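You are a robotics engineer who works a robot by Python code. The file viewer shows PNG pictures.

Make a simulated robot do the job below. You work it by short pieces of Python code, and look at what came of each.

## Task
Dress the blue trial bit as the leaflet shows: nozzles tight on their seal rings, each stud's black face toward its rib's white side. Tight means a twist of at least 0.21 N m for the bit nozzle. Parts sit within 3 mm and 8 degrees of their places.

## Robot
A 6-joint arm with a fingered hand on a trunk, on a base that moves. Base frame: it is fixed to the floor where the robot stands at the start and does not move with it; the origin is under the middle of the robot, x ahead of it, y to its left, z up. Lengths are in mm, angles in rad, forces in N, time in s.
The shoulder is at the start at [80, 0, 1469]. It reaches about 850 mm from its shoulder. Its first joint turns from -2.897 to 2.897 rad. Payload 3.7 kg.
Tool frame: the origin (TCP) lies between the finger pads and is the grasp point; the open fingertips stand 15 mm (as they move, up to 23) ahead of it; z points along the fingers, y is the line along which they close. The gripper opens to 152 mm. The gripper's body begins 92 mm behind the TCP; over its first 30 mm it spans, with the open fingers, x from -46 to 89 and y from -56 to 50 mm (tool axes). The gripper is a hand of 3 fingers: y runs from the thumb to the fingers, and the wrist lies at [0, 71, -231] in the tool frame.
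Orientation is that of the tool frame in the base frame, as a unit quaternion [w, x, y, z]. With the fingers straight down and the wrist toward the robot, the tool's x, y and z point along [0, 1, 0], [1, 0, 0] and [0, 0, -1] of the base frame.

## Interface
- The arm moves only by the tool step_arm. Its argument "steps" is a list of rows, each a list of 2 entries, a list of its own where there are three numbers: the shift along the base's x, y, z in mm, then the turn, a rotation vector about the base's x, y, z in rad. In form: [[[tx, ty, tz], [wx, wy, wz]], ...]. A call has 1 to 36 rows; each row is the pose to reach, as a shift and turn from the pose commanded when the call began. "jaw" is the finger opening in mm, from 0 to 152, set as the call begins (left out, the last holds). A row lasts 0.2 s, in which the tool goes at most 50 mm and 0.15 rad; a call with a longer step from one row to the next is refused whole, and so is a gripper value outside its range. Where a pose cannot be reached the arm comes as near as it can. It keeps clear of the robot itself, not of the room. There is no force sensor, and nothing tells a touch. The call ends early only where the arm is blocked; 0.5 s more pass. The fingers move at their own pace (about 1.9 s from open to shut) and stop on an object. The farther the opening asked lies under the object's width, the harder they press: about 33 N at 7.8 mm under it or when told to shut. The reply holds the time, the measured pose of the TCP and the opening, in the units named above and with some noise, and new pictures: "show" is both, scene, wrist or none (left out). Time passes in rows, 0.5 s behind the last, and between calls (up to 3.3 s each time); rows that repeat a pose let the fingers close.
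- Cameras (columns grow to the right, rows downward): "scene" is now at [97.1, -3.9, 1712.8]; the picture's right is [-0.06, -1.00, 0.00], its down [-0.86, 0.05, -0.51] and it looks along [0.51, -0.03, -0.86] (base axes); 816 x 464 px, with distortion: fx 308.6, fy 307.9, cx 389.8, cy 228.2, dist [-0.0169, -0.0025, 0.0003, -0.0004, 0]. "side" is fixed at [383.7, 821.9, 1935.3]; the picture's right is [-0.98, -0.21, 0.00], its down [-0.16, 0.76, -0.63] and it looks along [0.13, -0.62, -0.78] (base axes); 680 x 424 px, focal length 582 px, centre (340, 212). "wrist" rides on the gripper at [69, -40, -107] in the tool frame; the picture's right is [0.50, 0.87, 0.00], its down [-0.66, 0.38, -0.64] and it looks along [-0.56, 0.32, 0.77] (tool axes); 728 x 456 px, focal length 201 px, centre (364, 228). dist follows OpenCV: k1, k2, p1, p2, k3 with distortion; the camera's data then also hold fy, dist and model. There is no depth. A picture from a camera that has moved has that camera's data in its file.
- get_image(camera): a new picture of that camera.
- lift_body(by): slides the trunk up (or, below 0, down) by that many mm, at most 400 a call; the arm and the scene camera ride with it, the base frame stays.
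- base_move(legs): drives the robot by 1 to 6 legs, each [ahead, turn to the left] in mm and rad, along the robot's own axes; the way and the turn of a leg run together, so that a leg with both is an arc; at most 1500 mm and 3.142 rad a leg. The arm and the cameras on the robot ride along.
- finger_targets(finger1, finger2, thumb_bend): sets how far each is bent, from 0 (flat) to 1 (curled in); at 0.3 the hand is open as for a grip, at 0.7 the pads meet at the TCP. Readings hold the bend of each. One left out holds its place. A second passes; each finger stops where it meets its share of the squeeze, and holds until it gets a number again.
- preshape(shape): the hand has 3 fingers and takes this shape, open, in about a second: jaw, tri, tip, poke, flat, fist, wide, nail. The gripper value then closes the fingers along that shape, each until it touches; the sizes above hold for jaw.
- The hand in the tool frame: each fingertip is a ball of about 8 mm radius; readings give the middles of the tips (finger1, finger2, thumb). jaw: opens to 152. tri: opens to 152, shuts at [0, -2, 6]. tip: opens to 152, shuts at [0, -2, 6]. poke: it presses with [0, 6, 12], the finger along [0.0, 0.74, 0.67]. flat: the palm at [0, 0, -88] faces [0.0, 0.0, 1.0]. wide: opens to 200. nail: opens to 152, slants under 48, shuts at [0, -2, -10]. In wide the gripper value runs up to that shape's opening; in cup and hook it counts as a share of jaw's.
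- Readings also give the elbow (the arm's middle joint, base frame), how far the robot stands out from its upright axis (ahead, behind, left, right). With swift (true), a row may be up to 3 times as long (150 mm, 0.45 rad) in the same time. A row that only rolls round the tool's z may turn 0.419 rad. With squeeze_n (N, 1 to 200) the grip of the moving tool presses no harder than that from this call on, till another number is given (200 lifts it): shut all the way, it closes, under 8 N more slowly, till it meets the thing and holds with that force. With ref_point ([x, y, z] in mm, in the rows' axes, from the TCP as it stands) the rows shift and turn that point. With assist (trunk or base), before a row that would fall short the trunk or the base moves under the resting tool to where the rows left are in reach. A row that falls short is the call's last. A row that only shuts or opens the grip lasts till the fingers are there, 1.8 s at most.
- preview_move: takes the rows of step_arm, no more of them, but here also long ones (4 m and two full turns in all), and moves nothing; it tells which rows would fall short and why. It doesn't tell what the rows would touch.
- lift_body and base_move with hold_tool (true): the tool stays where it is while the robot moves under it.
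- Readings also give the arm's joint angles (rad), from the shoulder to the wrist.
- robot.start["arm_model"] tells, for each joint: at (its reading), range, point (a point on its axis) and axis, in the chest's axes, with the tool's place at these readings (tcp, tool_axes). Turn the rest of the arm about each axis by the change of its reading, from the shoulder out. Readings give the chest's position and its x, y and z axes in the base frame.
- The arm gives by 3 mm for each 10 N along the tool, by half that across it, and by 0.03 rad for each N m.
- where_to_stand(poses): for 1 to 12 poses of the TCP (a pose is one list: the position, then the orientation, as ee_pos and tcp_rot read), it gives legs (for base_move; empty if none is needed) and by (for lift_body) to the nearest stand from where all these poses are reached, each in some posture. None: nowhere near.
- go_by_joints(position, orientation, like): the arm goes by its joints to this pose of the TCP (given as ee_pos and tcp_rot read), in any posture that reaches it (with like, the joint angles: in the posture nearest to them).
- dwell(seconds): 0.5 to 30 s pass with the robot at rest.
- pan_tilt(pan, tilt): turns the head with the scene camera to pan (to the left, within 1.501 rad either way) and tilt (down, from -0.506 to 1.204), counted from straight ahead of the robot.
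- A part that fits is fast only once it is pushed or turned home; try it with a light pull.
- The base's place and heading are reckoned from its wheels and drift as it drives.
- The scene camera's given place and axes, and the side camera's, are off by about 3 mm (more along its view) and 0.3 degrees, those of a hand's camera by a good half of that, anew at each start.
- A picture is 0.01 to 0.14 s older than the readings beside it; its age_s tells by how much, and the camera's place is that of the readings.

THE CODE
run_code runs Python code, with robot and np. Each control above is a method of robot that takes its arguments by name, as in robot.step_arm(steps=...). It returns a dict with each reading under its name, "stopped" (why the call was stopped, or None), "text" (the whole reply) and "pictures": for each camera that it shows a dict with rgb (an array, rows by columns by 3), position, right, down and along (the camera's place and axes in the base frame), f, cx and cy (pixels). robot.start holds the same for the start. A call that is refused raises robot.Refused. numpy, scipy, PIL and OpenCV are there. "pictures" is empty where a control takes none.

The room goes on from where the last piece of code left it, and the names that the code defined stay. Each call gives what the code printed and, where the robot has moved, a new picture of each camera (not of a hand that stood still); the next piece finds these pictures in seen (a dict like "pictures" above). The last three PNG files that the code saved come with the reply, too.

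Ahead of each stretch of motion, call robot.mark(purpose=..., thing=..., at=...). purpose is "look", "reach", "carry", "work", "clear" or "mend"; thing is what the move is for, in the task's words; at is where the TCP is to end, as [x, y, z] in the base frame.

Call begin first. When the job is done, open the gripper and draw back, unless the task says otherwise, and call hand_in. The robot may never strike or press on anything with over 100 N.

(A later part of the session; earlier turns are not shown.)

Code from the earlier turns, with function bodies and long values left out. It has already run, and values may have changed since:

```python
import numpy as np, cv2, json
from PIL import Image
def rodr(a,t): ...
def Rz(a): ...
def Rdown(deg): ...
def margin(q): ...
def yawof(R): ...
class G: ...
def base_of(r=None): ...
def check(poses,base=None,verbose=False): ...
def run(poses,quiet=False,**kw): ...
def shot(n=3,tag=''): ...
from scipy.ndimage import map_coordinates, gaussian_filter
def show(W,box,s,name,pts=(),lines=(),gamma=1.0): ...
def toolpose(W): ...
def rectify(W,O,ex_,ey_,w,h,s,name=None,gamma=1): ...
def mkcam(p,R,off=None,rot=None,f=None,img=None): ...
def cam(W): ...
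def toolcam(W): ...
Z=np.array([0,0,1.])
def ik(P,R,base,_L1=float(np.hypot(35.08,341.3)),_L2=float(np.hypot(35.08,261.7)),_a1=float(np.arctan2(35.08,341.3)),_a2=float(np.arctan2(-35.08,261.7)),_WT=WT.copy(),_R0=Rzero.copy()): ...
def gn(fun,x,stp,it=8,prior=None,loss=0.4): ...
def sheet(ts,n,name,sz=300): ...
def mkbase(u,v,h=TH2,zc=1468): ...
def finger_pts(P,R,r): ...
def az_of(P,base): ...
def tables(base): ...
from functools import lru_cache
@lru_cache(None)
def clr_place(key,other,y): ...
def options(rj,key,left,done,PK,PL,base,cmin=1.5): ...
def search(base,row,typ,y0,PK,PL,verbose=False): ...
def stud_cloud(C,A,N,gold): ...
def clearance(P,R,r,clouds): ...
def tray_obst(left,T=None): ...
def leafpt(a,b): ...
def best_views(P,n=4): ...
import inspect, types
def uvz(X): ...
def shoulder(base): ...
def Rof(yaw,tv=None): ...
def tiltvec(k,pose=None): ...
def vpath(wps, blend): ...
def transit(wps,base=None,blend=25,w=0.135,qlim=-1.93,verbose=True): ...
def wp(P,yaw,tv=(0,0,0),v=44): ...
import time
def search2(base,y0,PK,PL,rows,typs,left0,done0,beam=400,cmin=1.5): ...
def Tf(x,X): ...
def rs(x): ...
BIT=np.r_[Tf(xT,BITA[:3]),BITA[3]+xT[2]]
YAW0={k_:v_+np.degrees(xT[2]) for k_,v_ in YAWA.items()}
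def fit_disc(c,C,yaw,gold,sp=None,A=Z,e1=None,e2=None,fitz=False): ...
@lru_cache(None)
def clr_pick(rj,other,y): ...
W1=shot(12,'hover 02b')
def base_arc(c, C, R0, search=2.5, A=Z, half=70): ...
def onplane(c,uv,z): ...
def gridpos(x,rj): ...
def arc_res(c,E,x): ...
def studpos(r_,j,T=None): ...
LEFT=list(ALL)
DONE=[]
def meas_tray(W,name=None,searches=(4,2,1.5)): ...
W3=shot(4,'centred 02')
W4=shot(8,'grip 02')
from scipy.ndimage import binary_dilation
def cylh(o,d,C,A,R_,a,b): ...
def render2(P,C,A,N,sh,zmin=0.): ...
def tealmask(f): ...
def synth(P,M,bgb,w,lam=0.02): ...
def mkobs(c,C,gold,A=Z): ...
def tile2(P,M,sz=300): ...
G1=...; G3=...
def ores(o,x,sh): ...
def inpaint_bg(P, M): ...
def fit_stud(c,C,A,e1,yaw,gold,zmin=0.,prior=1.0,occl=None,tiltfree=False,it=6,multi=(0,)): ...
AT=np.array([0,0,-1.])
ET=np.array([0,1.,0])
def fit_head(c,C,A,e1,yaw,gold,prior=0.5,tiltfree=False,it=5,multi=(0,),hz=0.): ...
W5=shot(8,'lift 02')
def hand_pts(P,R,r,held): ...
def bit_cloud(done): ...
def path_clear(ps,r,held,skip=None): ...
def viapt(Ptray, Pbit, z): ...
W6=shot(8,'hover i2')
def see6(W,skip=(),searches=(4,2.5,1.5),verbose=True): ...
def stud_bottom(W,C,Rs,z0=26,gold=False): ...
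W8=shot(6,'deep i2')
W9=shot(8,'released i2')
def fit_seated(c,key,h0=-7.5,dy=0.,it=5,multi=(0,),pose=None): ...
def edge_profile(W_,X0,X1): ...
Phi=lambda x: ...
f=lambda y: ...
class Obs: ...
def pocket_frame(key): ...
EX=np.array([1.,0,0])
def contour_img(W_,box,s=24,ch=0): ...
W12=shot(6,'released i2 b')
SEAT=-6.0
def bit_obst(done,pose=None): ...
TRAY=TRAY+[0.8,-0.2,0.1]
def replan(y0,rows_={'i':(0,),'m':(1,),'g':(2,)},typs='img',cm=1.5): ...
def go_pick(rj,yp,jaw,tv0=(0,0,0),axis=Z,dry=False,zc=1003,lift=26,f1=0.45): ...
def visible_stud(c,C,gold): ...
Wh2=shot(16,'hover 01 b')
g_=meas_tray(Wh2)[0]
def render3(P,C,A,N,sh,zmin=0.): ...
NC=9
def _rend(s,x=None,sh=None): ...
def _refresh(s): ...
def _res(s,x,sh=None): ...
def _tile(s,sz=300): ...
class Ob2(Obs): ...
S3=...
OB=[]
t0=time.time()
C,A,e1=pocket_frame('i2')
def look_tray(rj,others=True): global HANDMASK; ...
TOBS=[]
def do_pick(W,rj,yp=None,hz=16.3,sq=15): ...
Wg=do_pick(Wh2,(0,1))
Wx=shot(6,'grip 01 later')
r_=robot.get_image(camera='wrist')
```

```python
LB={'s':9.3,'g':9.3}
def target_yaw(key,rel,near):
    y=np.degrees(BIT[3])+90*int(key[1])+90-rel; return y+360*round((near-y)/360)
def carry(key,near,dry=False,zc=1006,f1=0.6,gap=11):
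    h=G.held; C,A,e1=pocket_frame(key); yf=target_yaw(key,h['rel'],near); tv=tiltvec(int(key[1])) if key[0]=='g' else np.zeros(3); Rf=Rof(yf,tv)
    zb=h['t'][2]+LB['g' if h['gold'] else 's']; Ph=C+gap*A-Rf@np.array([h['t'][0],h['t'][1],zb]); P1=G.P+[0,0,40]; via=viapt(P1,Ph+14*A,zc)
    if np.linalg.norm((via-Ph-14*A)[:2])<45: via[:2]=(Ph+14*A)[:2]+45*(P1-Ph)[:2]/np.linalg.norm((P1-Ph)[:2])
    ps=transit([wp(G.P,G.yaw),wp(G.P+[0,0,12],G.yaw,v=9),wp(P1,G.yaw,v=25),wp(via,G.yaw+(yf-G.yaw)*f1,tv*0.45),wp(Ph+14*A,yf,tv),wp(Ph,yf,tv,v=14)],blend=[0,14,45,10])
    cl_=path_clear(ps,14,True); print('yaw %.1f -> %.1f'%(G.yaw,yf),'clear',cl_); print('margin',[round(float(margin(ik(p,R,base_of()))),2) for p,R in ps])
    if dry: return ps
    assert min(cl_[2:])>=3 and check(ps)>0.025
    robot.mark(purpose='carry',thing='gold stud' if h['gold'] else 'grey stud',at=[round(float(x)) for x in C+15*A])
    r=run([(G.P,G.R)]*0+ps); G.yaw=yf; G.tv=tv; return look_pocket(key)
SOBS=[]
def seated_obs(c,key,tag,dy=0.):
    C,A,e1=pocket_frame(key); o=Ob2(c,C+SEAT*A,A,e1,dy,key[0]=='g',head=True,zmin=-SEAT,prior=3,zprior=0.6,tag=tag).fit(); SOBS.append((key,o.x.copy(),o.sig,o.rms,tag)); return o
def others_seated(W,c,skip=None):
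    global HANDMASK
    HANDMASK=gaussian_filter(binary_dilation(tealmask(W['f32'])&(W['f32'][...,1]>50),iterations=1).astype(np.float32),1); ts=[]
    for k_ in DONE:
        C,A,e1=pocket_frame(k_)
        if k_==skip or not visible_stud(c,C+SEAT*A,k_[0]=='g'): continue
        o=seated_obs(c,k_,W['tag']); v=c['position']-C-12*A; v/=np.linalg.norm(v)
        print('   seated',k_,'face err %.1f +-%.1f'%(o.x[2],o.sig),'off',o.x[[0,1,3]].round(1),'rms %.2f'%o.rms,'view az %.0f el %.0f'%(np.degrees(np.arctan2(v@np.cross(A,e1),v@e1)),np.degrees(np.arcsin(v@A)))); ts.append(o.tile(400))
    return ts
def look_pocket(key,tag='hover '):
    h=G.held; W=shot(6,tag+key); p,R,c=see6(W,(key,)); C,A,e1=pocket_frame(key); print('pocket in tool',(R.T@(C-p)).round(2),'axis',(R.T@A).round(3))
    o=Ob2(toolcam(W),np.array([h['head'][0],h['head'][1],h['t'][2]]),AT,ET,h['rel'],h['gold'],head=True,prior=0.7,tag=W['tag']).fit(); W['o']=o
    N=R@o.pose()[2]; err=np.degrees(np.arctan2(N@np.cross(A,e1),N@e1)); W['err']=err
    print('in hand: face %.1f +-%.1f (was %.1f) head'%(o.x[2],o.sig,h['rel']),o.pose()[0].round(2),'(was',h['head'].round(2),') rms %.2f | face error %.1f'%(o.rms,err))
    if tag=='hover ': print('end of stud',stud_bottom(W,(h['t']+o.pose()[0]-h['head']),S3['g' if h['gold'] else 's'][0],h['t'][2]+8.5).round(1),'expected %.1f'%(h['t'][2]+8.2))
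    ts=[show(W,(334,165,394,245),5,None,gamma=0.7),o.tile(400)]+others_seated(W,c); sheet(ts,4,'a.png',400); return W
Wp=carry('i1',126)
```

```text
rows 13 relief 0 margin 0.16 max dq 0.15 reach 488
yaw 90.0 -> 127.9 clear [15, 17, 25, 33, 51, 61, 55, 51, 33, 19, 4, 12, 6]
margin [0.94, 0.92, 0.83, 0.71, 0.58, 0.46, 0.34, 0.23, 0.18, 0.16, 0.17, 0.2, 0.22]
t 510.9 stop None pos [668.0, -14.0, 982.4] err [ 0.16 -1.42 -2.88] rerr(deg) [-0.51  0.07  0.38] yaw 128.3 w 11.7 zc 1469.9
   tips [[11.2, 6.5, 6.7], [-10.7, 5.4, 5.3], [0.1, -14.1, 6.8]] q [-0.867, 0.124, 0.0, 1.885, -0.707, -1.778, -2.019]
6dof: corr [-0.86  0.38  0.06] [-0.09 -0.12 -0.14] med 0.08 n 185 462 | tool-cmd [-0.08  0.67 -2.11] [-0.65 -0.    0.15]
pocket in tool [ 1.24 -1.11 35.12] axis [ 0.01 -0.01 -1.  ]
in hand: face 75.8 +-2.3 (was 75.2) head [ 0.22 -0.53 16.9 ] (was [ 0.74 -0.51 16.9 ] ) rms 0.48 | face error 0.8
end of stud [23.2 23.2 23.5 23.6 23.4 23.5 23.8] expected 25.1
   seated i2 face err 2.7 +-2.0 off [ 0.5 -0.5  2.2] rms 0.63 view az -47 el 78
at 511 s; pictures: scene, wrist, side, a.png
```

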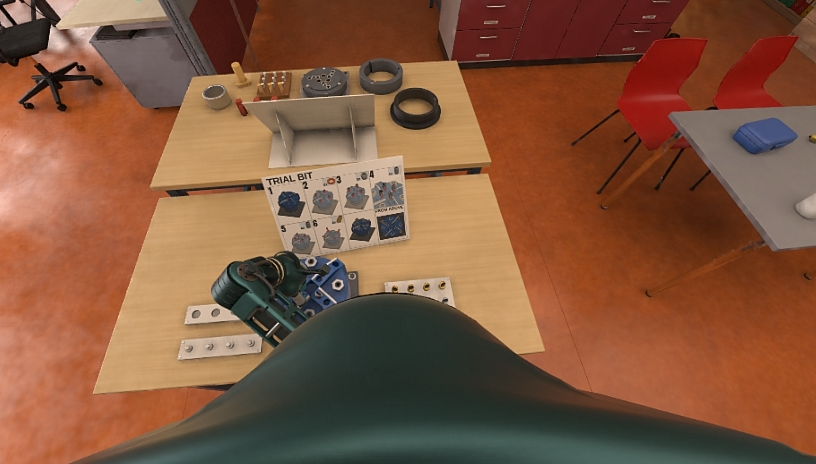

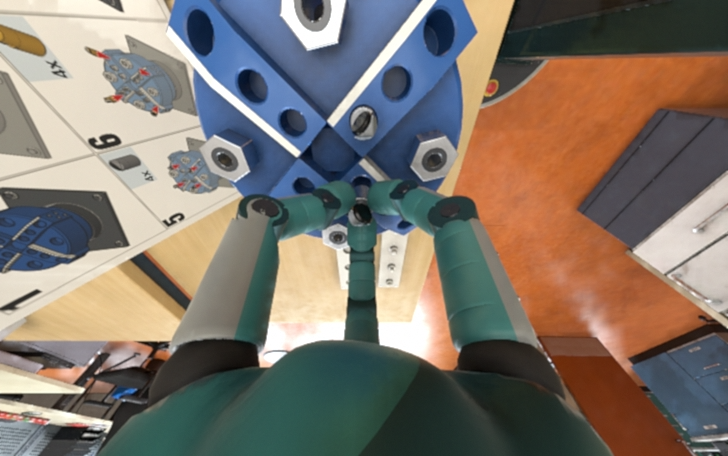

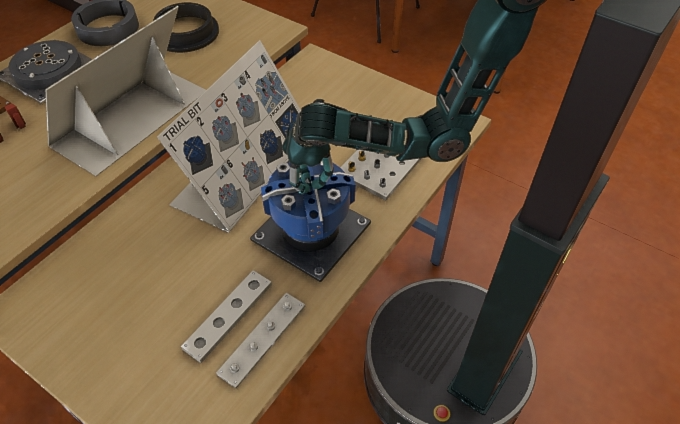

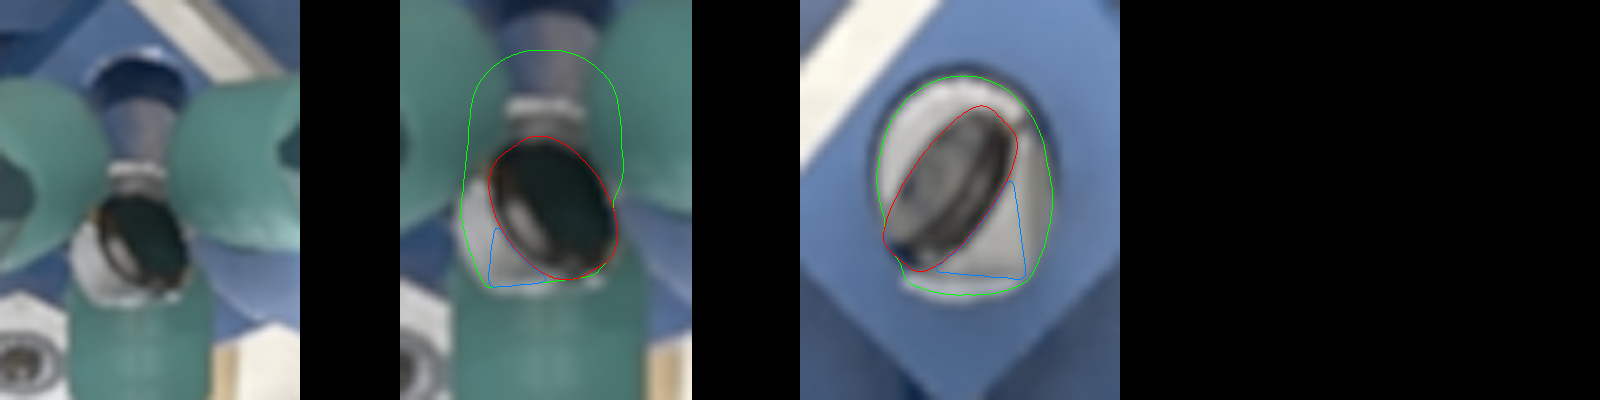

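```python
def topdown(c,key,h=11.5,half=17,s=12):
    C,A,e1=pocket_frame(key); e2=np.cross(A,e1); a=rectify(c,C+h*A+half*e1+half*e2,-e2,-e1,2*half,2*half,s,gamma=0.75).copy()
    n=2*half*s
    for y in range(12,n,24): a[y,::6]=(255,255,0)
    return a
def insert(W,key,zf=15.6,dyaw=None,stop=False):
    h=G.held; p,R=W['p6']; C,A,e1=pocket_frame(key); o=W['o']; g='g' if h['gold'] else 's'
    b=h['t']+o.pose()[0]-h['head']; zc=np.median(stud_bottom(W,b,S3[g][0],h['t'][2]+8.5)); dz=np.clip(zc-(h['t'][2]+LB[g]-1.1),-3,3)
    b=b+0.6*dz/1.85*np.array([0.874,-0.486,0]); b[2]=h['t'][2]+LB[g]
    dy=-W['err'] if dyaw is None else dyaw
    if abs(dy)<1.2: dy=0
    Rn=rodr(A,np.radians(dy))@R; d=C-(p+Rn@b); gap=-d@A; dl=d+gap*A; print('end',b.round(2),'lateral',dl.round(2),'gap %.1f turn %.1f'%(gap,dy))
    P0=G.P+dl; y1=G.yaw+dy; tv=G.tv; dep=b[2]-zf
    ps=transit([wp(G.P,G.yaw,tv),wp(P0-A*(gap-4),y1,tv,v=5),wp(P0-A*(gap+dep),y1,tv,v=4.5)],blend=1,verbose=False); assert check(ps)>0.025
    r=run(ps); G.yaw=y1; h['rel']=o.x[2]; h['head']=o.pose()[0]; h['t']=np.r_[b[:2],h['t'][2]]
    return look_pocket(key,'deep ')
def release(key,jaw=None):
    gold=key[0]=='g'; robot.mark(purpose='clear',thing='gold stud' if gold else 'grey stud',at=[round(float(x)) for x in G.P])
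    r=run([(G.P,G.R)],jaw=jaw or (24 if gold else 21)); W=shot(6,'released '+key); p,R,c=see6(W,(key,)); C,A,e1=pocket_frame(key); print('pocket in tool',(R.T@(C-p)).round(2))
    o=seated_obs(c,key,W['tag']); print('SEATED',key,'face err %.1f +-%.1f'%(o.x[2],o.sig),'off',o.x[[0,1,3]].round(1),'rms %.2f'%o.rms,(o.cs-o.cs.min()).round(0))
    if key not in DONE: DONE.append(key)
    sheet([show(W,(334,165,394,245),6,None,gamma=0.7),o.tile(480),topdown(c,key,s=14)],3,'b.png',480); return W
Image.fromarray(topdown(mkcam(*Wp['p6'],img=Wp['f32']),'i2',s=20)).save('c.png')
Wd=insert(Wp,'i1')
```

```text
end [ 0.17 -0.62 26.2 ] lateral [-0.54 -1.16  0.  ] gap 8.9 turn 0.0
t 512.6 stop None pos [667.4, -14.4, 964.4] err [ 0.1  -0.67 -1.37] rerr(deg) [-0.55  0.18  0.28] yaw 128.2 w 11.9 zc 1469.9
   tips [[11.7, 7.2, 5.8], [-10.7, 5.4, 5.3], [-0.3, -12.8, 5.8]] q [-0.864, 0.103, 0.0, 1.838, -0.698, -1.723, -1.974]
6dof: corr [-0.87  0.41  0.21] [-0.22 -0.02 -0.27] med 0.08 n 172 475 | tool-cmd [-0.3   0.37 -2.04] [-0.79  0.08  0.07]
pocket in tool [-0.15 -0.59 15.66] axis [ 0.01 -0.01 -1.  ]
in hand: face 73.8 +-2.5 (was 75.8) head [ 0.  -0.3 16.9] (was [ 0.22 -0.53 16.9 ] ) rms 0.47 | face error -1.4
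   seated i2 face err 2.1 +-1.9 off [ 0.6 -0.6  2.7] rms 0.66 view az -47 el 75
at 513 s; pictures: scene, wrist, side, c.png, a.png
```

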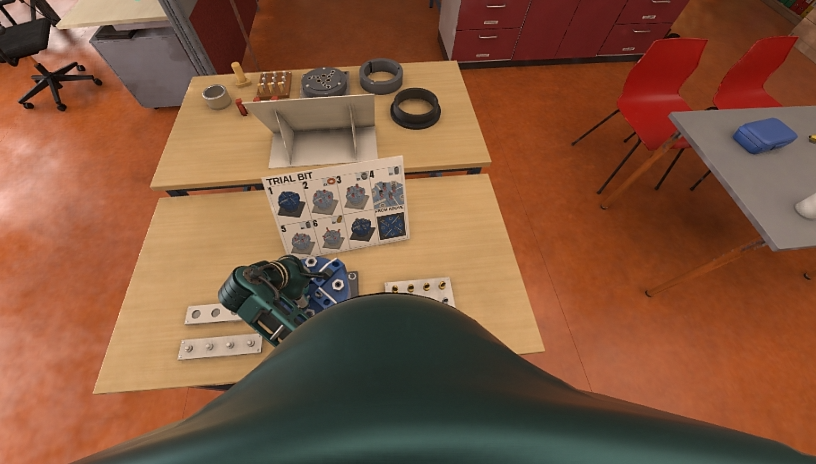

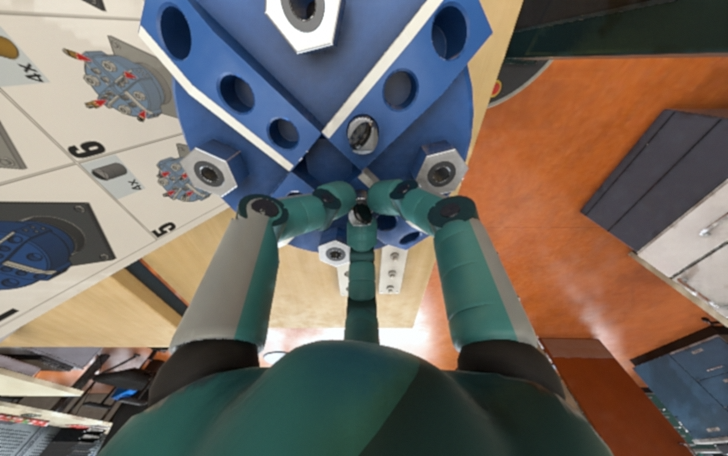

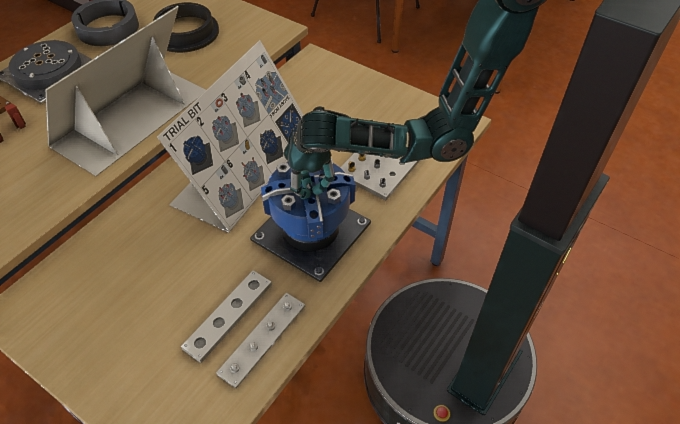

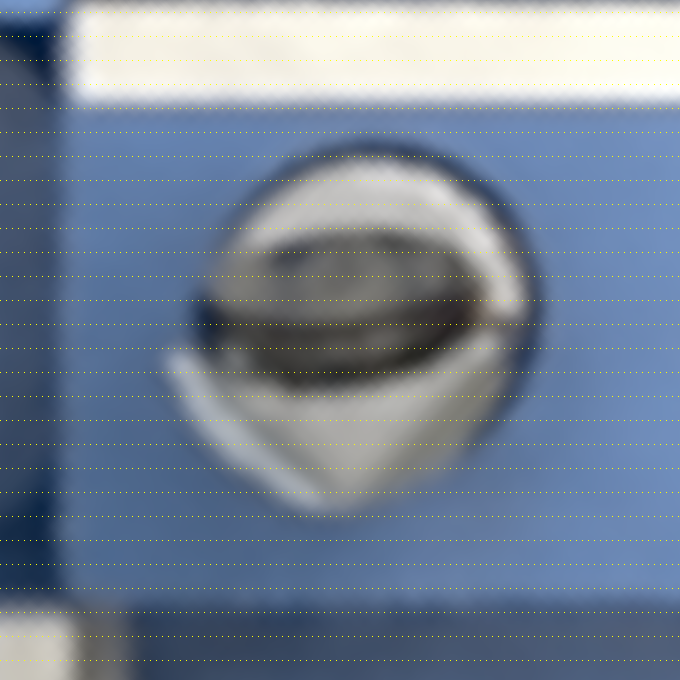

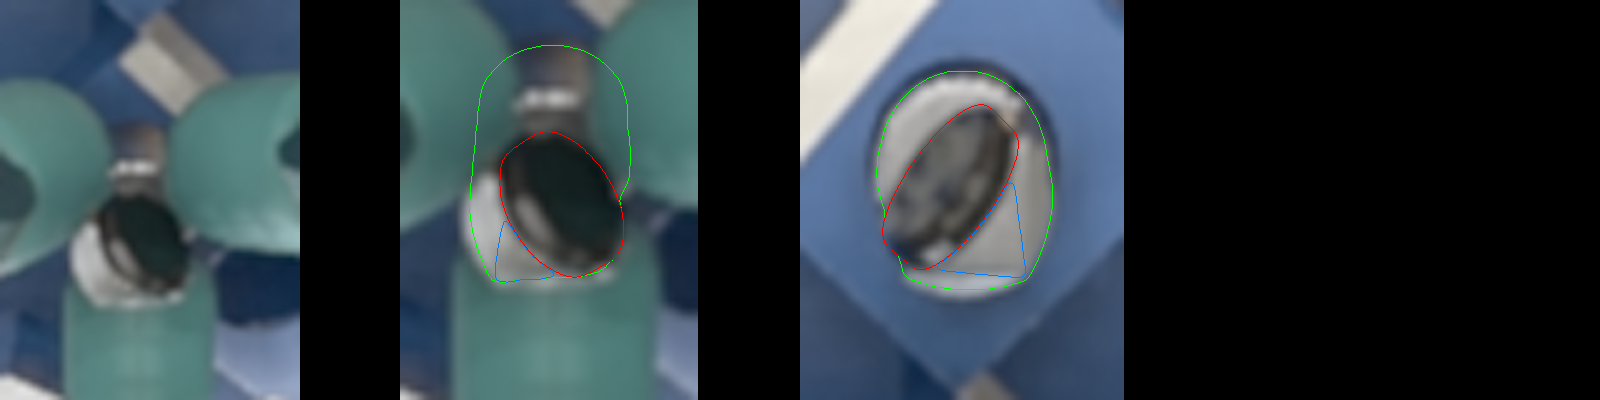

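```python
Wr=release('i1')
```

```text
t 513.9 stop None pos [667.3, -14.4, 964.3] err [-0.   -0.67 -1.47] rerr(deg) [-0.55  0.18  0.28] yaw 128.2 w 22.2 zc 1469.9
   tips [[16.1, 8.8, 6.3], [-15.3, 9.0, 5.9], [0.2, -17.8, 5.5]] q [-0.864, 0.103, 0.0, 1.836, -0.696, -1.723, -1.974]
6dof: corr [-1.02  0.29  0.44] [-0.07 -0.12 -0.28] med 0.08 n 167 518 | tool-cmd [-0.46  0.37 -1.91] [-0.63 -0.01  0.07]
pocket in tool [-0.24 -0.71 15.79]
SEATED i1 face err -0.7 +-2.7 off [-0.   0.3  0.6] rms 0.41 [170.  96.  42.   8.   0.  13.  46.  83. 136.]
at 514 s; pictures: scene, wrist, side, b.png
```

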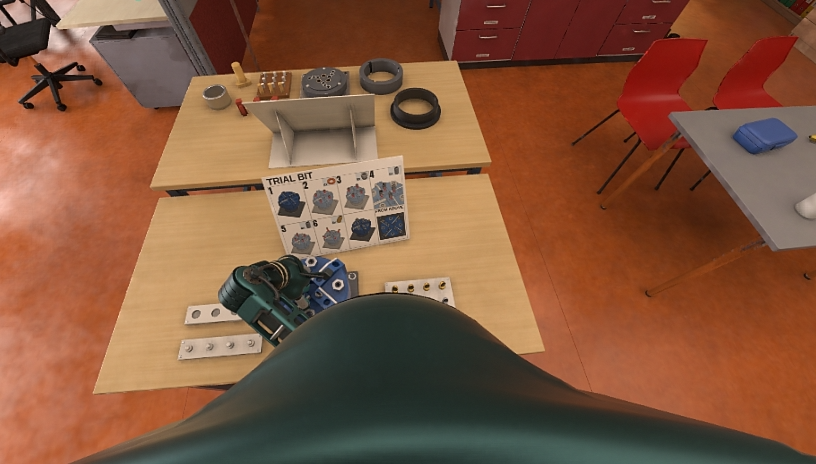

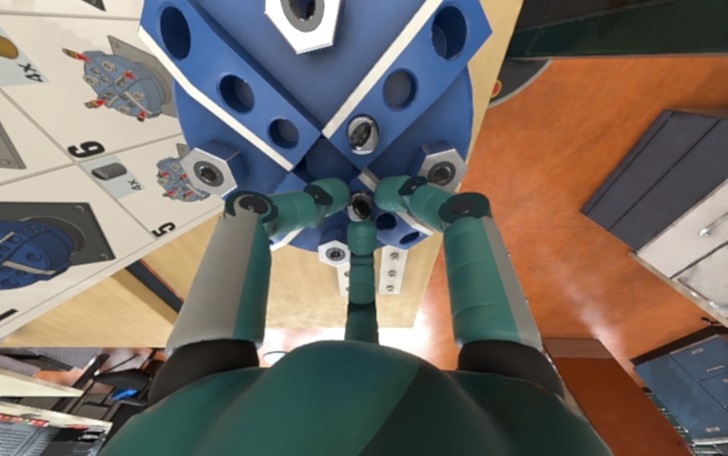

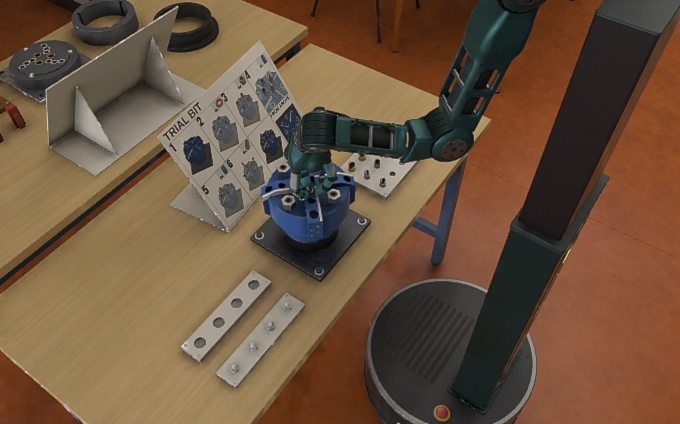

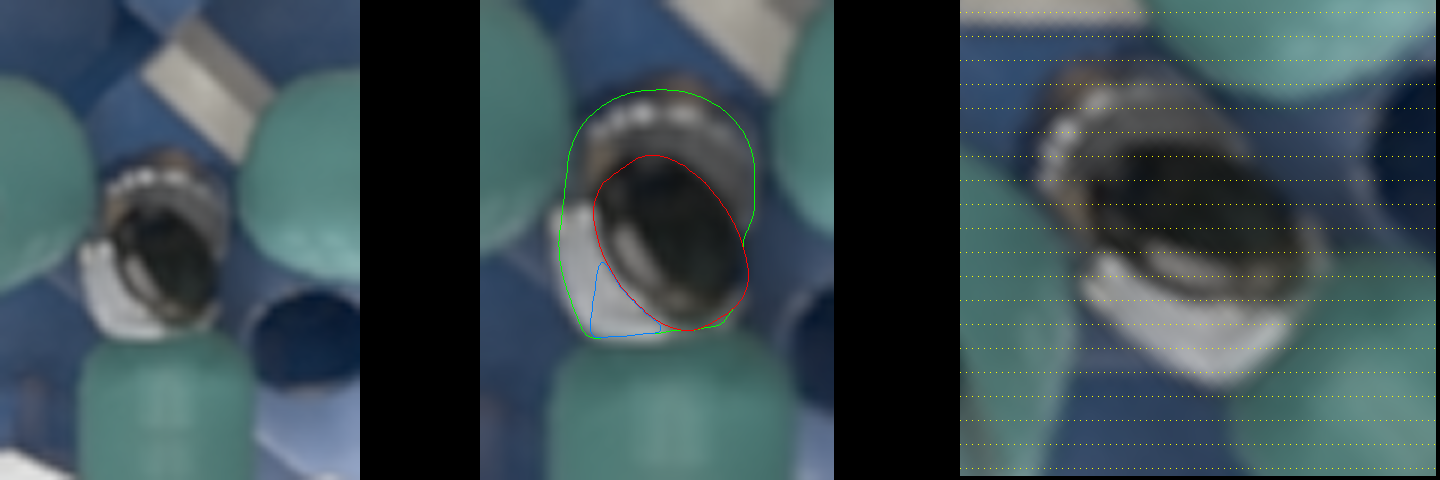

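```python
SEAT=-5.6; TRAY=TRAY+[-0.3,-0.6,0]
@lru_cache(None)
def clr_pick(rj,other,y): return clearance(studpos(*rj)+[0,0,16.3],Rdown(y),20.5 if rj[0]==2 else 19,tray_obst([other]))
def stud_cloud(C,A,N,gold):
    Rs,h1,h2,rd,hd=(9.5,11,23,8.6,20.1) if gold else (8.0,10.5,20.5,7.0,18.4); L=np.cross(A,N); pts=[]
    for a in np.radians(np.arange(0,360,20)):
        e=np.cos(a)*N+np.sin(a)*L; top=h1 if np.cos(a)>0.15 else h2
        for h in np.linspace(top-10,top,4): pts.append(C+Rs*e+h*A)
        for xx in (0,3): pts.append(C+hd*A+xx*N+rd*(np.cos(a)*L+np.sin(a)*(A-0.19*N)))
    return np.array(pts)
PLN=replan(128)
for y in range(10,40,4): print(y,round(clr_pick((0,0),(1,0),y),1),[round(clr_place('i3',o,(y-134)%120),1) for o in DONE])
```

```text
cost 2066
    (0, 0) i3 22 -112 5.0 9.0
    (0, 3) i0 -104 -112 5.6 5.6
    (1, 1) m0 -146 -152 5.6 5.8
    (1, 0) m3 -66 128 3.6 2.7
    (1, 2) m1 98 166 7.8 4.5
    (1, 3) m2 20 152 5.1 4.5
    (2, 2) g3 40 -110 5.6 9.0
    (2, 0) g1 -144 -74 4.3 9.0
    (2, 1) g0 -98 -150 9.0 9.0
    (2, 3) g2 -220 -114 9.0 8.2
10 11.3 [np.float64(3.2), np.float64(34.5)]
14 9.4 [np.float64(5.4), np.float64(32.2)]
18 7.1 [np.float64(7.7), np.float64(29.9)]
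22 5.0 [np.float64(10.0), np.float64(27.4)]
26 3.0 [np.float64(12.0), np.float64(25.0)]
30 1.4 [np.float64(13.6), np.float64(22.7)]
34 0.0 [np.float64(15.1), np.float64(20.5)]
38 -1.0 [np.float64(16.6), np.float64(18.3)]
at 514 s; pictures: none, as the robot has not moved
```

```python
Wh=go_pick((0,0),19,22)
```

```text
rows 18 relief 16 margin -0.01 max dq 0.16 reach 509
clear [1, 5, 10, 13, 15, 25, 38, 42, 48, 54, 54, 54, 59, 62, 53, 40, 18, 10]
margin [0.26, 0.19, 0.14, 0.12, 0.1, 0.09, 0.09, 0.08, 0.08, 0.09, 0.09, 0.08, 0.09, 0.09, 0.03, -0.01, 0.04, 0.07]
Traceback (most recent call last):
  File "code126", line 1, in <module>
    Wh=go_pick((0,0),19,22)
  File "code115", line 16, in go_pick
    assert min(cl_[2:])>=3 and check(ps)>0.025
           ^^^^^^^^^^^^^^^^^^^^^^^^^^^^^^^^^^^
AssertionError
at 514 s; pictures: none, as the robot has not moved
```

```python
src=inspect.getsource(transit).replace("env*=np.clip(np.minimum(idx,idx[::-1])*dt/1.5-0.7,0,1)","env*=np.clip(np.minimum(idx,idx[::-1])*dt/1.5-0.7,0,1); env=np.maximum(env,need-0.015); env[0]=env[-1]=0")
exec(src)
ps=go_pick((0,0),19,22,dry=True)
for p,R in ps: print(uvz(p).round(0),round(yawof(R)),'tilt %.1f'%np.degrees(np.arccos(-R[2,2])),ik(p,R,base_of()).round(2))
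if check(ps)>0.025: Wh=go_pick((0,0),19,22)
```

```text
rows 18 relief 16 margin 0.07 max dq 0.19 reach 509
clear [1, 5, 10, 13, 15, 23, 38, 42, 47, 53, 54, 54, 58, 62, 54, 36, 16, 10]
margin [0.26, 0.19, 0.14, 0.12, 0.1, 0.09, 0.09, 0.08, 0.08, 0.09, 0.09, 0.08, 0.09, 0.09, 0.08, 0.08, 0.08, 0.07]
[625. 234. 975.] 128 tilt 0.0 [-0.86  0.11  0.    1.87 -0.69 -1.75 -1.99]
[624. 227. 992.] 126 tilt 0.1 [-0.85  0.11  0.    1.93 -0.71 -1.82 -2.01]
[619. 203. 994.] 119 tilt 1.7 [-0.82  0.06  0.    2.   -0.73 -1.86 -1.95]
[615. 180. 996.] 111 tilt 4.3 [-0.77  0.01  0.    2.07 -0.74 -1.89 -1.87]
[610. 157. 997.] 105 tilt 7.1 [-0.72 -0.05  0.    2.14 -0.75 -1.91 -1.79]
[606. 134. 999.] 98 tilt 10.0 [-0.67 -0.11  0.    2.2  -0.74 -1.92 -1.71]
[ 601.  111. 1000.] 91 tilt 12.5 [-0.6  -0.16  0.    2.26 -0.74 -1.92 -1.63]
[597.  90. 997.] 83 tilt 14.4 [-0.54 -0.21  0.    2.28 -0.73 -1.92 -1.55]
[594.  72. 988.] 76 tilt 15.4 [-0.47 -0.24  0.    2.27 -0.71 -1.92 -1.45]
[591.  58. 973.] 69 tilt 15.8 [-0.42 -0.25  0.    2.23 -0.68 -1.92 -1.35]
[589.  47. 953.] 61 tilt 15.3 [-0.36 -0.26  0.    2.16 -0.66 -1.92 -1.24]
[587.  36. 932.] 54 tilt 14.5 [-0.31 -0.25  0.    2.08 -0.62 -1.92 -1.14]
[584.  25. 912.] 46 tilt 13.5 [-0.26 -0.23  0.    2.   -0.59 -1.92 -1.04]
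[582.  14. 891.] 38 tilt 12.3 [-0.2  -0.21  0.    1.91 -0.55 -1.92 -0.95]
[580.   4. 872.] 31 tilt 10.1 [-0.14 -0.17  0.    1.8  -0.52 -1.93 -0.87]
[578.  -6. 853.] 24 tilt 8.1 [-0.08 -0.13  0.    1.69 -0.48 -1.93 -0.79]
[577. -13. 828.] 19 tilt 3.2 [-0.05 -0.05  0.    1.5  -0.46 -1.93 -0.74]
[577. -13. 819.] 19 tilt 0.0 [-0.05 -0.    0.    1.4  -0.46 -1.93 -0.74]
rows 18 relief 16 margin 0.07 max dq 0.19 reach 509
clear [1, 5, 10, 13, 15, 23, 38, 42, 47, 53, 54, 54, 58, 62, 54, 36, 16, 10]
margin [0.26, 0.19, 0.14, 0.12, 0.1, 0.09, 0.09, 0.08, 0.08, 0.09, 0.09, 0.08, 0.09, 0.09, 0.08, 0.08, 0.08, 0.07]
t 518.0 stop None pos [533.0, -227.1, 820.7] err [ 1.66 -1.67  2.  ] rerr(deg) [0.27 0.37 0.38] yaw 19.4 w 23.9 zc 1469.9
   tips [[16.8, 9.1, 5.6], [-15.1, 8.6, 6.6], [-0.3, -18.2, 5.8]] q [-0.042, 0.005, 0.0, 1.4, -0.461, -1.943, -0.757]
tray shift [ 0.75 -0.11 -0.03] rot 0.17 rms 0.13 [(0, 0), (1, 0), (1, 1), (1, 2), (2, 0), (2, 1), (2, 2), (2, 3)] | pose err [ 1.62 -0.61 -0.1 ] | ee err [ 1.66 -1.67  2.  ]
   (0, 0) yaw 162.5 +-4.0 (was 157) off [0.3 0.1] rms 0.46
   (0, 3) yaw 147.6 +-3.0 (was 122) off [-0.3 -0.3] rms 0.72
   (1, 1) yaw 130.3 +-10.2 (was 119) off [ 0.4 -0.5] rms 0.25
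   (1, 2) yaw 149.4 +-4.1 (was 135) off [0.3 0. ] rms 0.26
   (2, 0) yaw 132.4 +-14.3 (was 132) off [-0.4 -0.1] rms 0.53
   (2, 2) yaw 175.2 +-2.4 (was 174) off [-0.2  0.5] rms 0.53
stud in tool [ 0.48 -0.4  42.94]
at 518 s; pictures: scene, wrist, side, a.png
```

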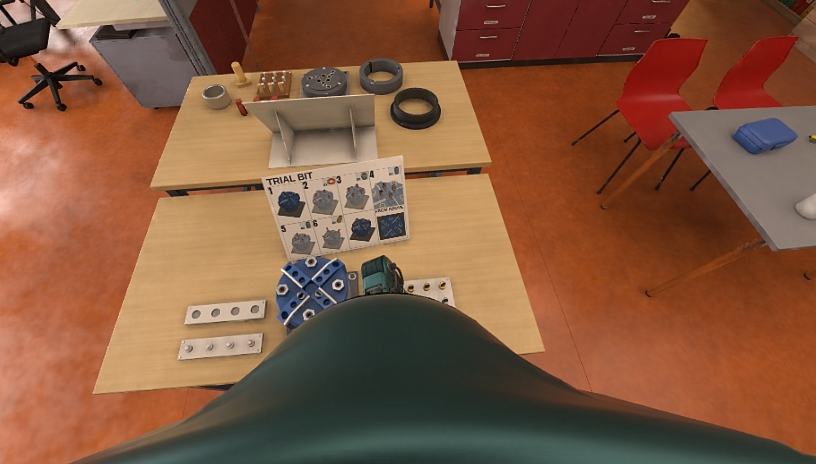

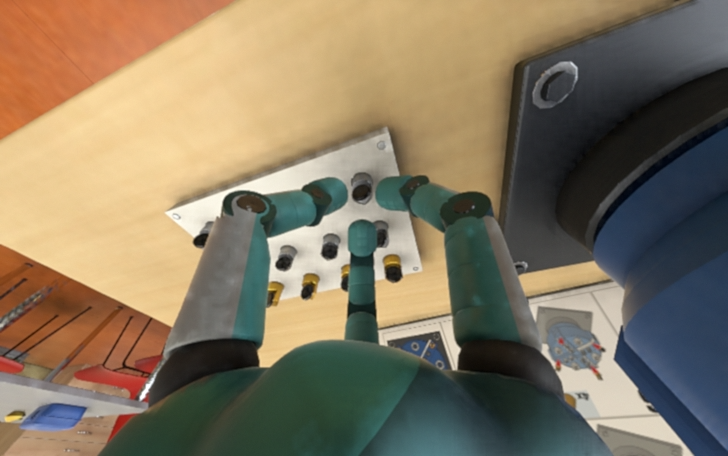

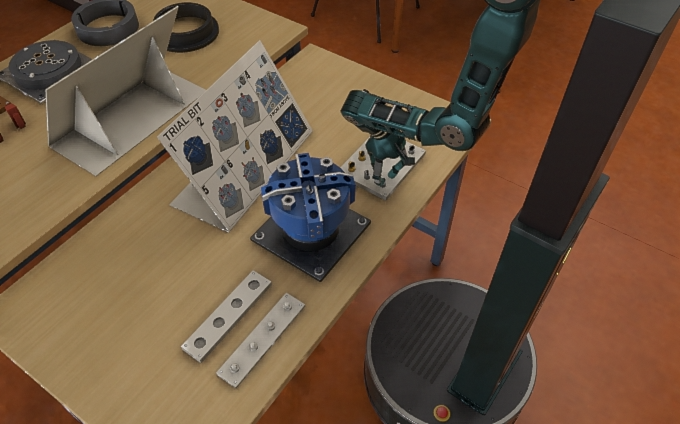

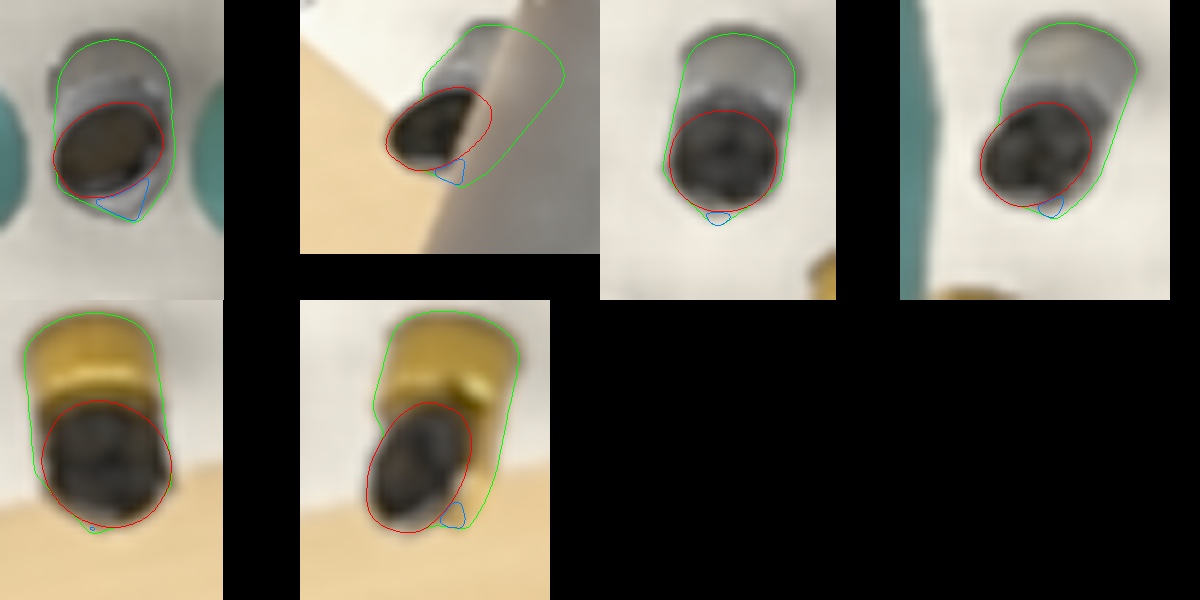

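```python
YAW0[(0,0)]=158.5; YAW0[(1,2)]=141; YAW0[(1,1)]=120
Wg=do_pick(Wh,(0,0))
if Wg is not None: ps=carry('i3',-115,dry=True)
```

```text
shift [ -1.     0.24 -26.63]
tray shift [-0.23  0.   -0.23] rot 0.16 rms 0.15 [(0, 0), (0, 3), (1, 0), (1, 1), (1, 2), (2, 0), (2, 2), (2, 3)] | pose err [-0.05 -1.37 -1.06] | ee err [ 0.96 -1.61  0.33]
stud in tool [ 0.7   1.21 15.53]
t 520.3 stop None pos [531.3, -226.7, 792.2] err [ 0.96 -1.51  0.13] rerr(deg) [0.36 0.31 0.47] yaw 19.5 w 14.1 zc 1469.9
   tips [[13.4, 6.6, 5.0], [-11.5, 7.5, 5.5], [0.5, -12.9, 5.1]] q [-0.038, 0.033, 0.0, 1.255, -0.447, -1.834, -0.707]
tray shift [-0.23 -0.14 -0.33] rot 0.17 rms 0.10 [(0, 3), (1, 0), (1, 1), (1, 2), (2, 0), (2, 2), (2, 3)] | pose err [-0.11 -1.36 -1.25] | ee err [ 0.96 -1.51  0.13]
stud in tool [ 0.53  1.2  15.45]
in hand: face 143.3 +-3.2 (expected 139.0) head [ 0.7   1.17 15.45] rms 0.48
rows 25 relief 37 margin 0.09 max dq 0.19 reach 526
yaw 19.0 -> -120.2 clear [11, 13, 22, 32, 36, 45, 56, 54, 53, 52, 52, 56, 54, 52, 48, 39, 29, 21, 20, 18, 18, 19, 19, 11, 4]
margin [0.16, 0.16, 0.2, 0.21, 0.16, 0.13, 0.11, 0.1, 0.09, 0.09, 0.09, 0.09, 0.09, 0.09, 0.09, 0.1, 0.14, 0.19, 0.26, 0.33, 0.33, 0.28, 0.26, 0.33, 0.36]
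at 520 s; pictures: scene, wrist, side, b.png
```

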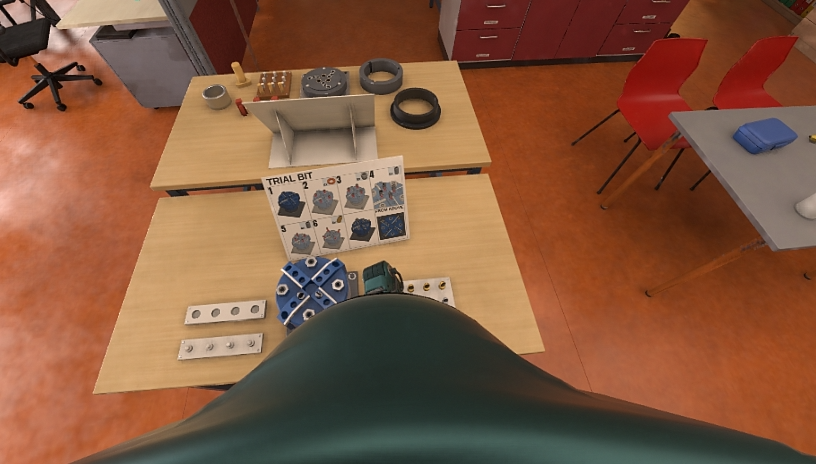

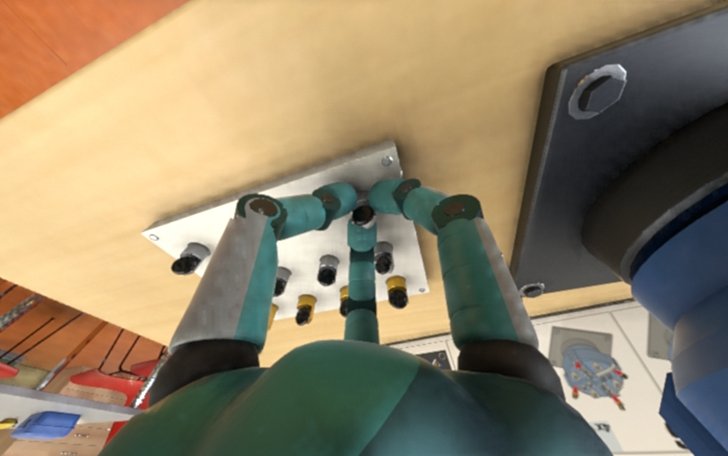

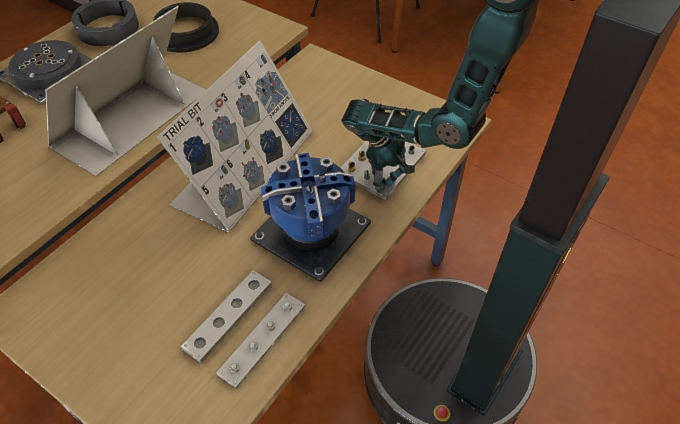

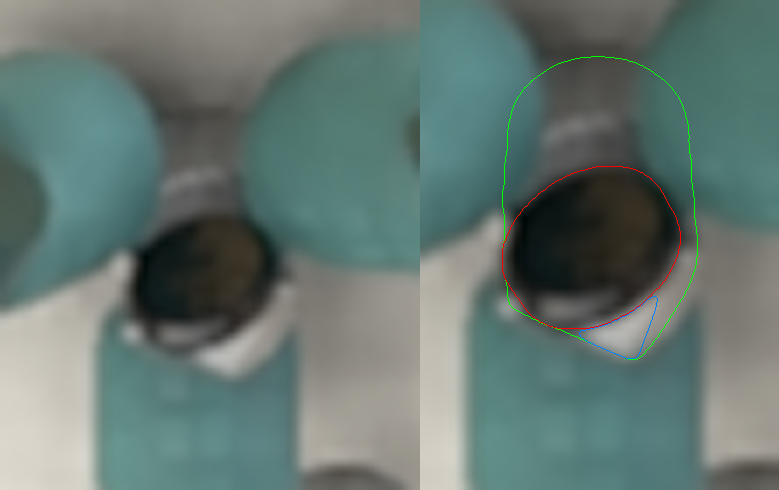

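```python
G.held['rel']=141.7
for f1 in (0.75,0.9,1.0): ps=carry('i3',-115,dry=True,f1=f1)
Wp=carry('i3',-115,f1=0.9)
```

```text
rows 25 relief 33 margin 0.08 max dq 0.20 reach 526
yaw 19.0 -> -118.6 clear [11, 13, 22, 33, 36, 42, 51, 57, 56, 55, 55, 56, 57, 52, 50, 50, 51, 41, 28, 20, 19, 17, 18, 11, 4]
margin [0.16, 0.15, 0.17, 0.16, 0.13, 0.11, 0.09, 0.09, 0.09, 0.09, 0.09, 0.09, 0.08, 0.08, 0.09, 0.09, 0.1, 0.13, 0.18, 0.27, 0.27, 0.24, 0.23, 0.32, 0.34]
rows 25 relief 30 margin 0.08 max dq 0.20 reach 526
yaw 19.0 -> -118.6 clear [11, 13, 23, 33, 36, 41, 47, 55, 58, 55, 53, 54, 59, 55, 50, 48, 48, 50, 51, 45, 26, 19, 17, 11, 4]
margin [0.16, 0.14, 0.16, 0.14, 0.11, 0.1, 0.09, 0.09, 0.09, 0.09, 0.09, 0.08, 0.08, 0.08, 0.09, 0.09, 0.09, 0.09, 0.11, 0.15, 0.23, 0.23, 0.23, 0.32, 0.34]
rows 25 relief 29 margin 0.09 max dq 0.20 reach 526
yaw 19.0 -> -118.6 clear [11, 13, 24, 34, 36, 41, 46, 53, 57, 51, 50, 51, 57, 55, 49, 47, 47, 48, 51, 50, 43, 19, 17, 11, 4]
margin [0.16, 0.14, 0.15, 0.13, 0.11, 0.09, 0.09, 0.09, 0.09, 0.09, 0.09, 0.09, 0.09, 0.09, 0.09, 0.09, 0.09, 0.1, 0.11, 0.14, 0.19, 0.25, 0.25, 0.32, 0.34]
rows 25 relief 30 margin 0.08 max dq 0.20 reach 526
yaw 19.0 -> -118.6 clear [11, 13, 23, 33, 36, 41, 47, 55, 58, 55, 53, 54, 59, 55, 50, 48, 48, 50, 51, 45, 26, 19, 17, 11, 4]
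margin [0.16, 0.14, 0.16, 0.14, 0.11, 0.1, 0.09, 0.09, 0.09, 0.09, 0.09, 0.08, 0.08, 0.08, 0.09, 0.09, 0.09, 0.09, 0.11, 0.15, 0.23, 0.23, 0.23, 0.32, 0.34]
t 525.8 stop None pos [692.6, -72.3, 983.0] err [ 0.6  -2.46 -0.82] rerr(deg) [-0.11 -0.44  0.09] yaw -118.5 w 14.0 zc 1469.9
   tips [[12.7, 7.4, 5.6], [-10.4, 6.6, 5.3], [0.3, -11.6, 5.2]] q [-0.309, 0.124, 0.0, 1.885, 0.639, -1.667, 2.14]
6dof: corr [-0.48  0.23 -0.6 ] [-0.1   0.03 -0.16] med 0.09 n 146 339 | tool-cmd [-0.26 -0.76 -0.69] [-0.08 -0.45  0.03]
pocket in tool [ 0.12  0.5  35.06] axis [ 0.01 -0.   -1.  ]
in hand: face 146.1 +-2.8 (was 141.7) head [ 0.57  1.18 15.45] (was [ 0.7   1.17 15.45] ) rms 0.46 | face error 4.5
end of stud [25.2 25.2 25.1 25.  25.1 25.2 25.1] expected 23.6
at 526 s; pictures: scene, wrist, side, a.png
```

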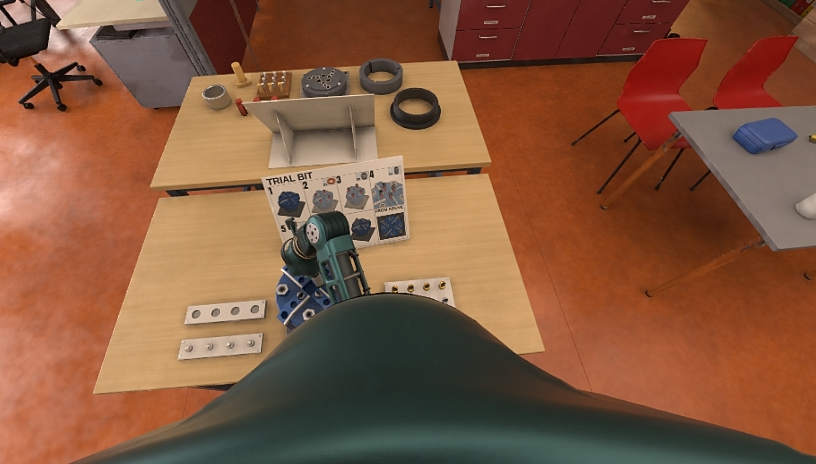

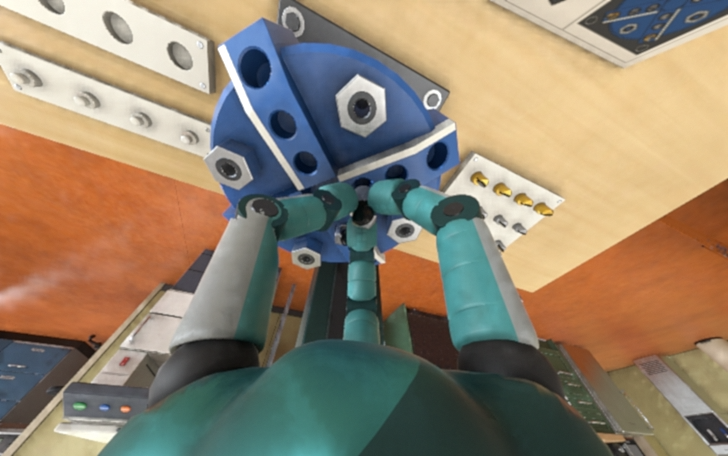

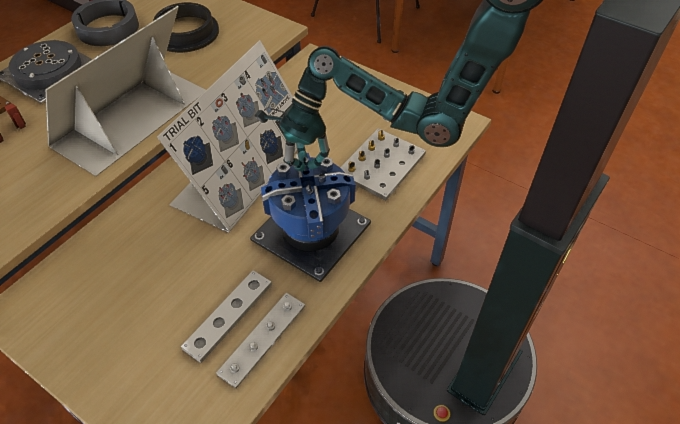

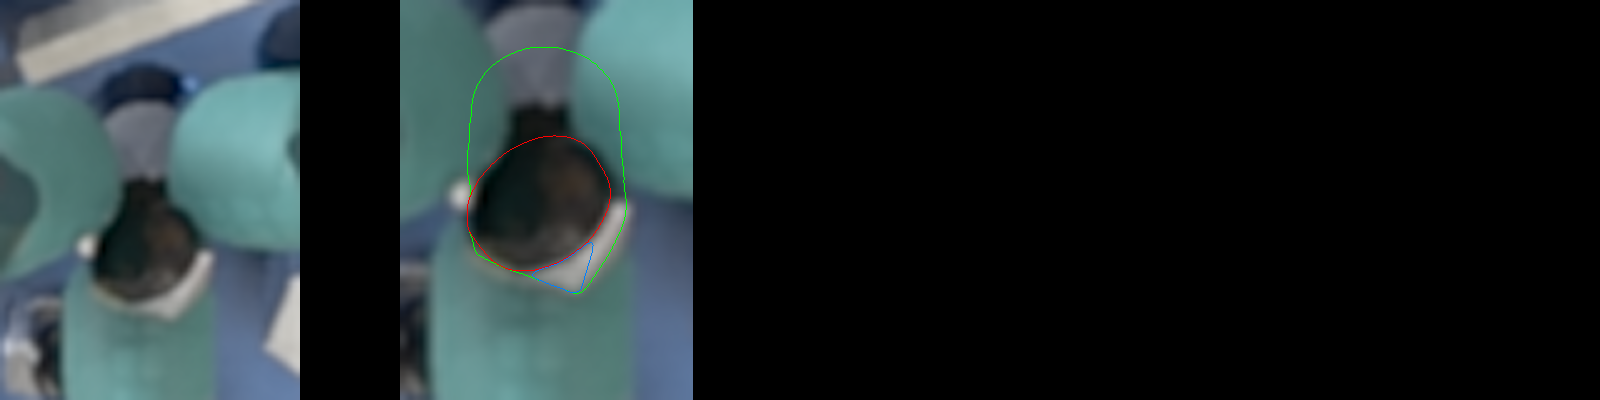

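```python
Wd=insert(Wp,'i3',dyaw=-2.0)
```

```text
end [ 0.81  0.98 24.75] lateral [-0.25  0.75  0.  ] gap 10.3 turn -2.0
t 527.5 stop None pos [694.8, -70.2, 965.2] err [ 3.05 -1.12  0.84] rerr(deg) [-0.01 -0.47  0.31] yaw -120.3 w 13.9 zc 1469.9
   tips [[12.7, 7.4, 5.6], [-10.4, 6.6, 5.3], [0.3, -11.6, 5.2]] q [-0.314, 0.101, 0.0, 1.838, 0.625, -1.588, 2.126]
6dof: corr [-0.95  0.16  0.16] [-0.18 -0.01 -0.1 ] med 0.09 n 129 359 | tool-cmd [ 0.11 -0.57 -0.85] [-0.13 -0.55  0.2 ]
pocket in tool [ 0.63  1.32 15.44] axis [ 0.01 -0.   -1.  ]
in hand: face 145.3 +-2.1 (was 146.1) head [ 0.57  1.2  15.45] (was [ 0.57  1.18 15.45] ) rms 0.31 | face error 1.8
at 528 s; pictures: scene, wrist, side, a.png
```

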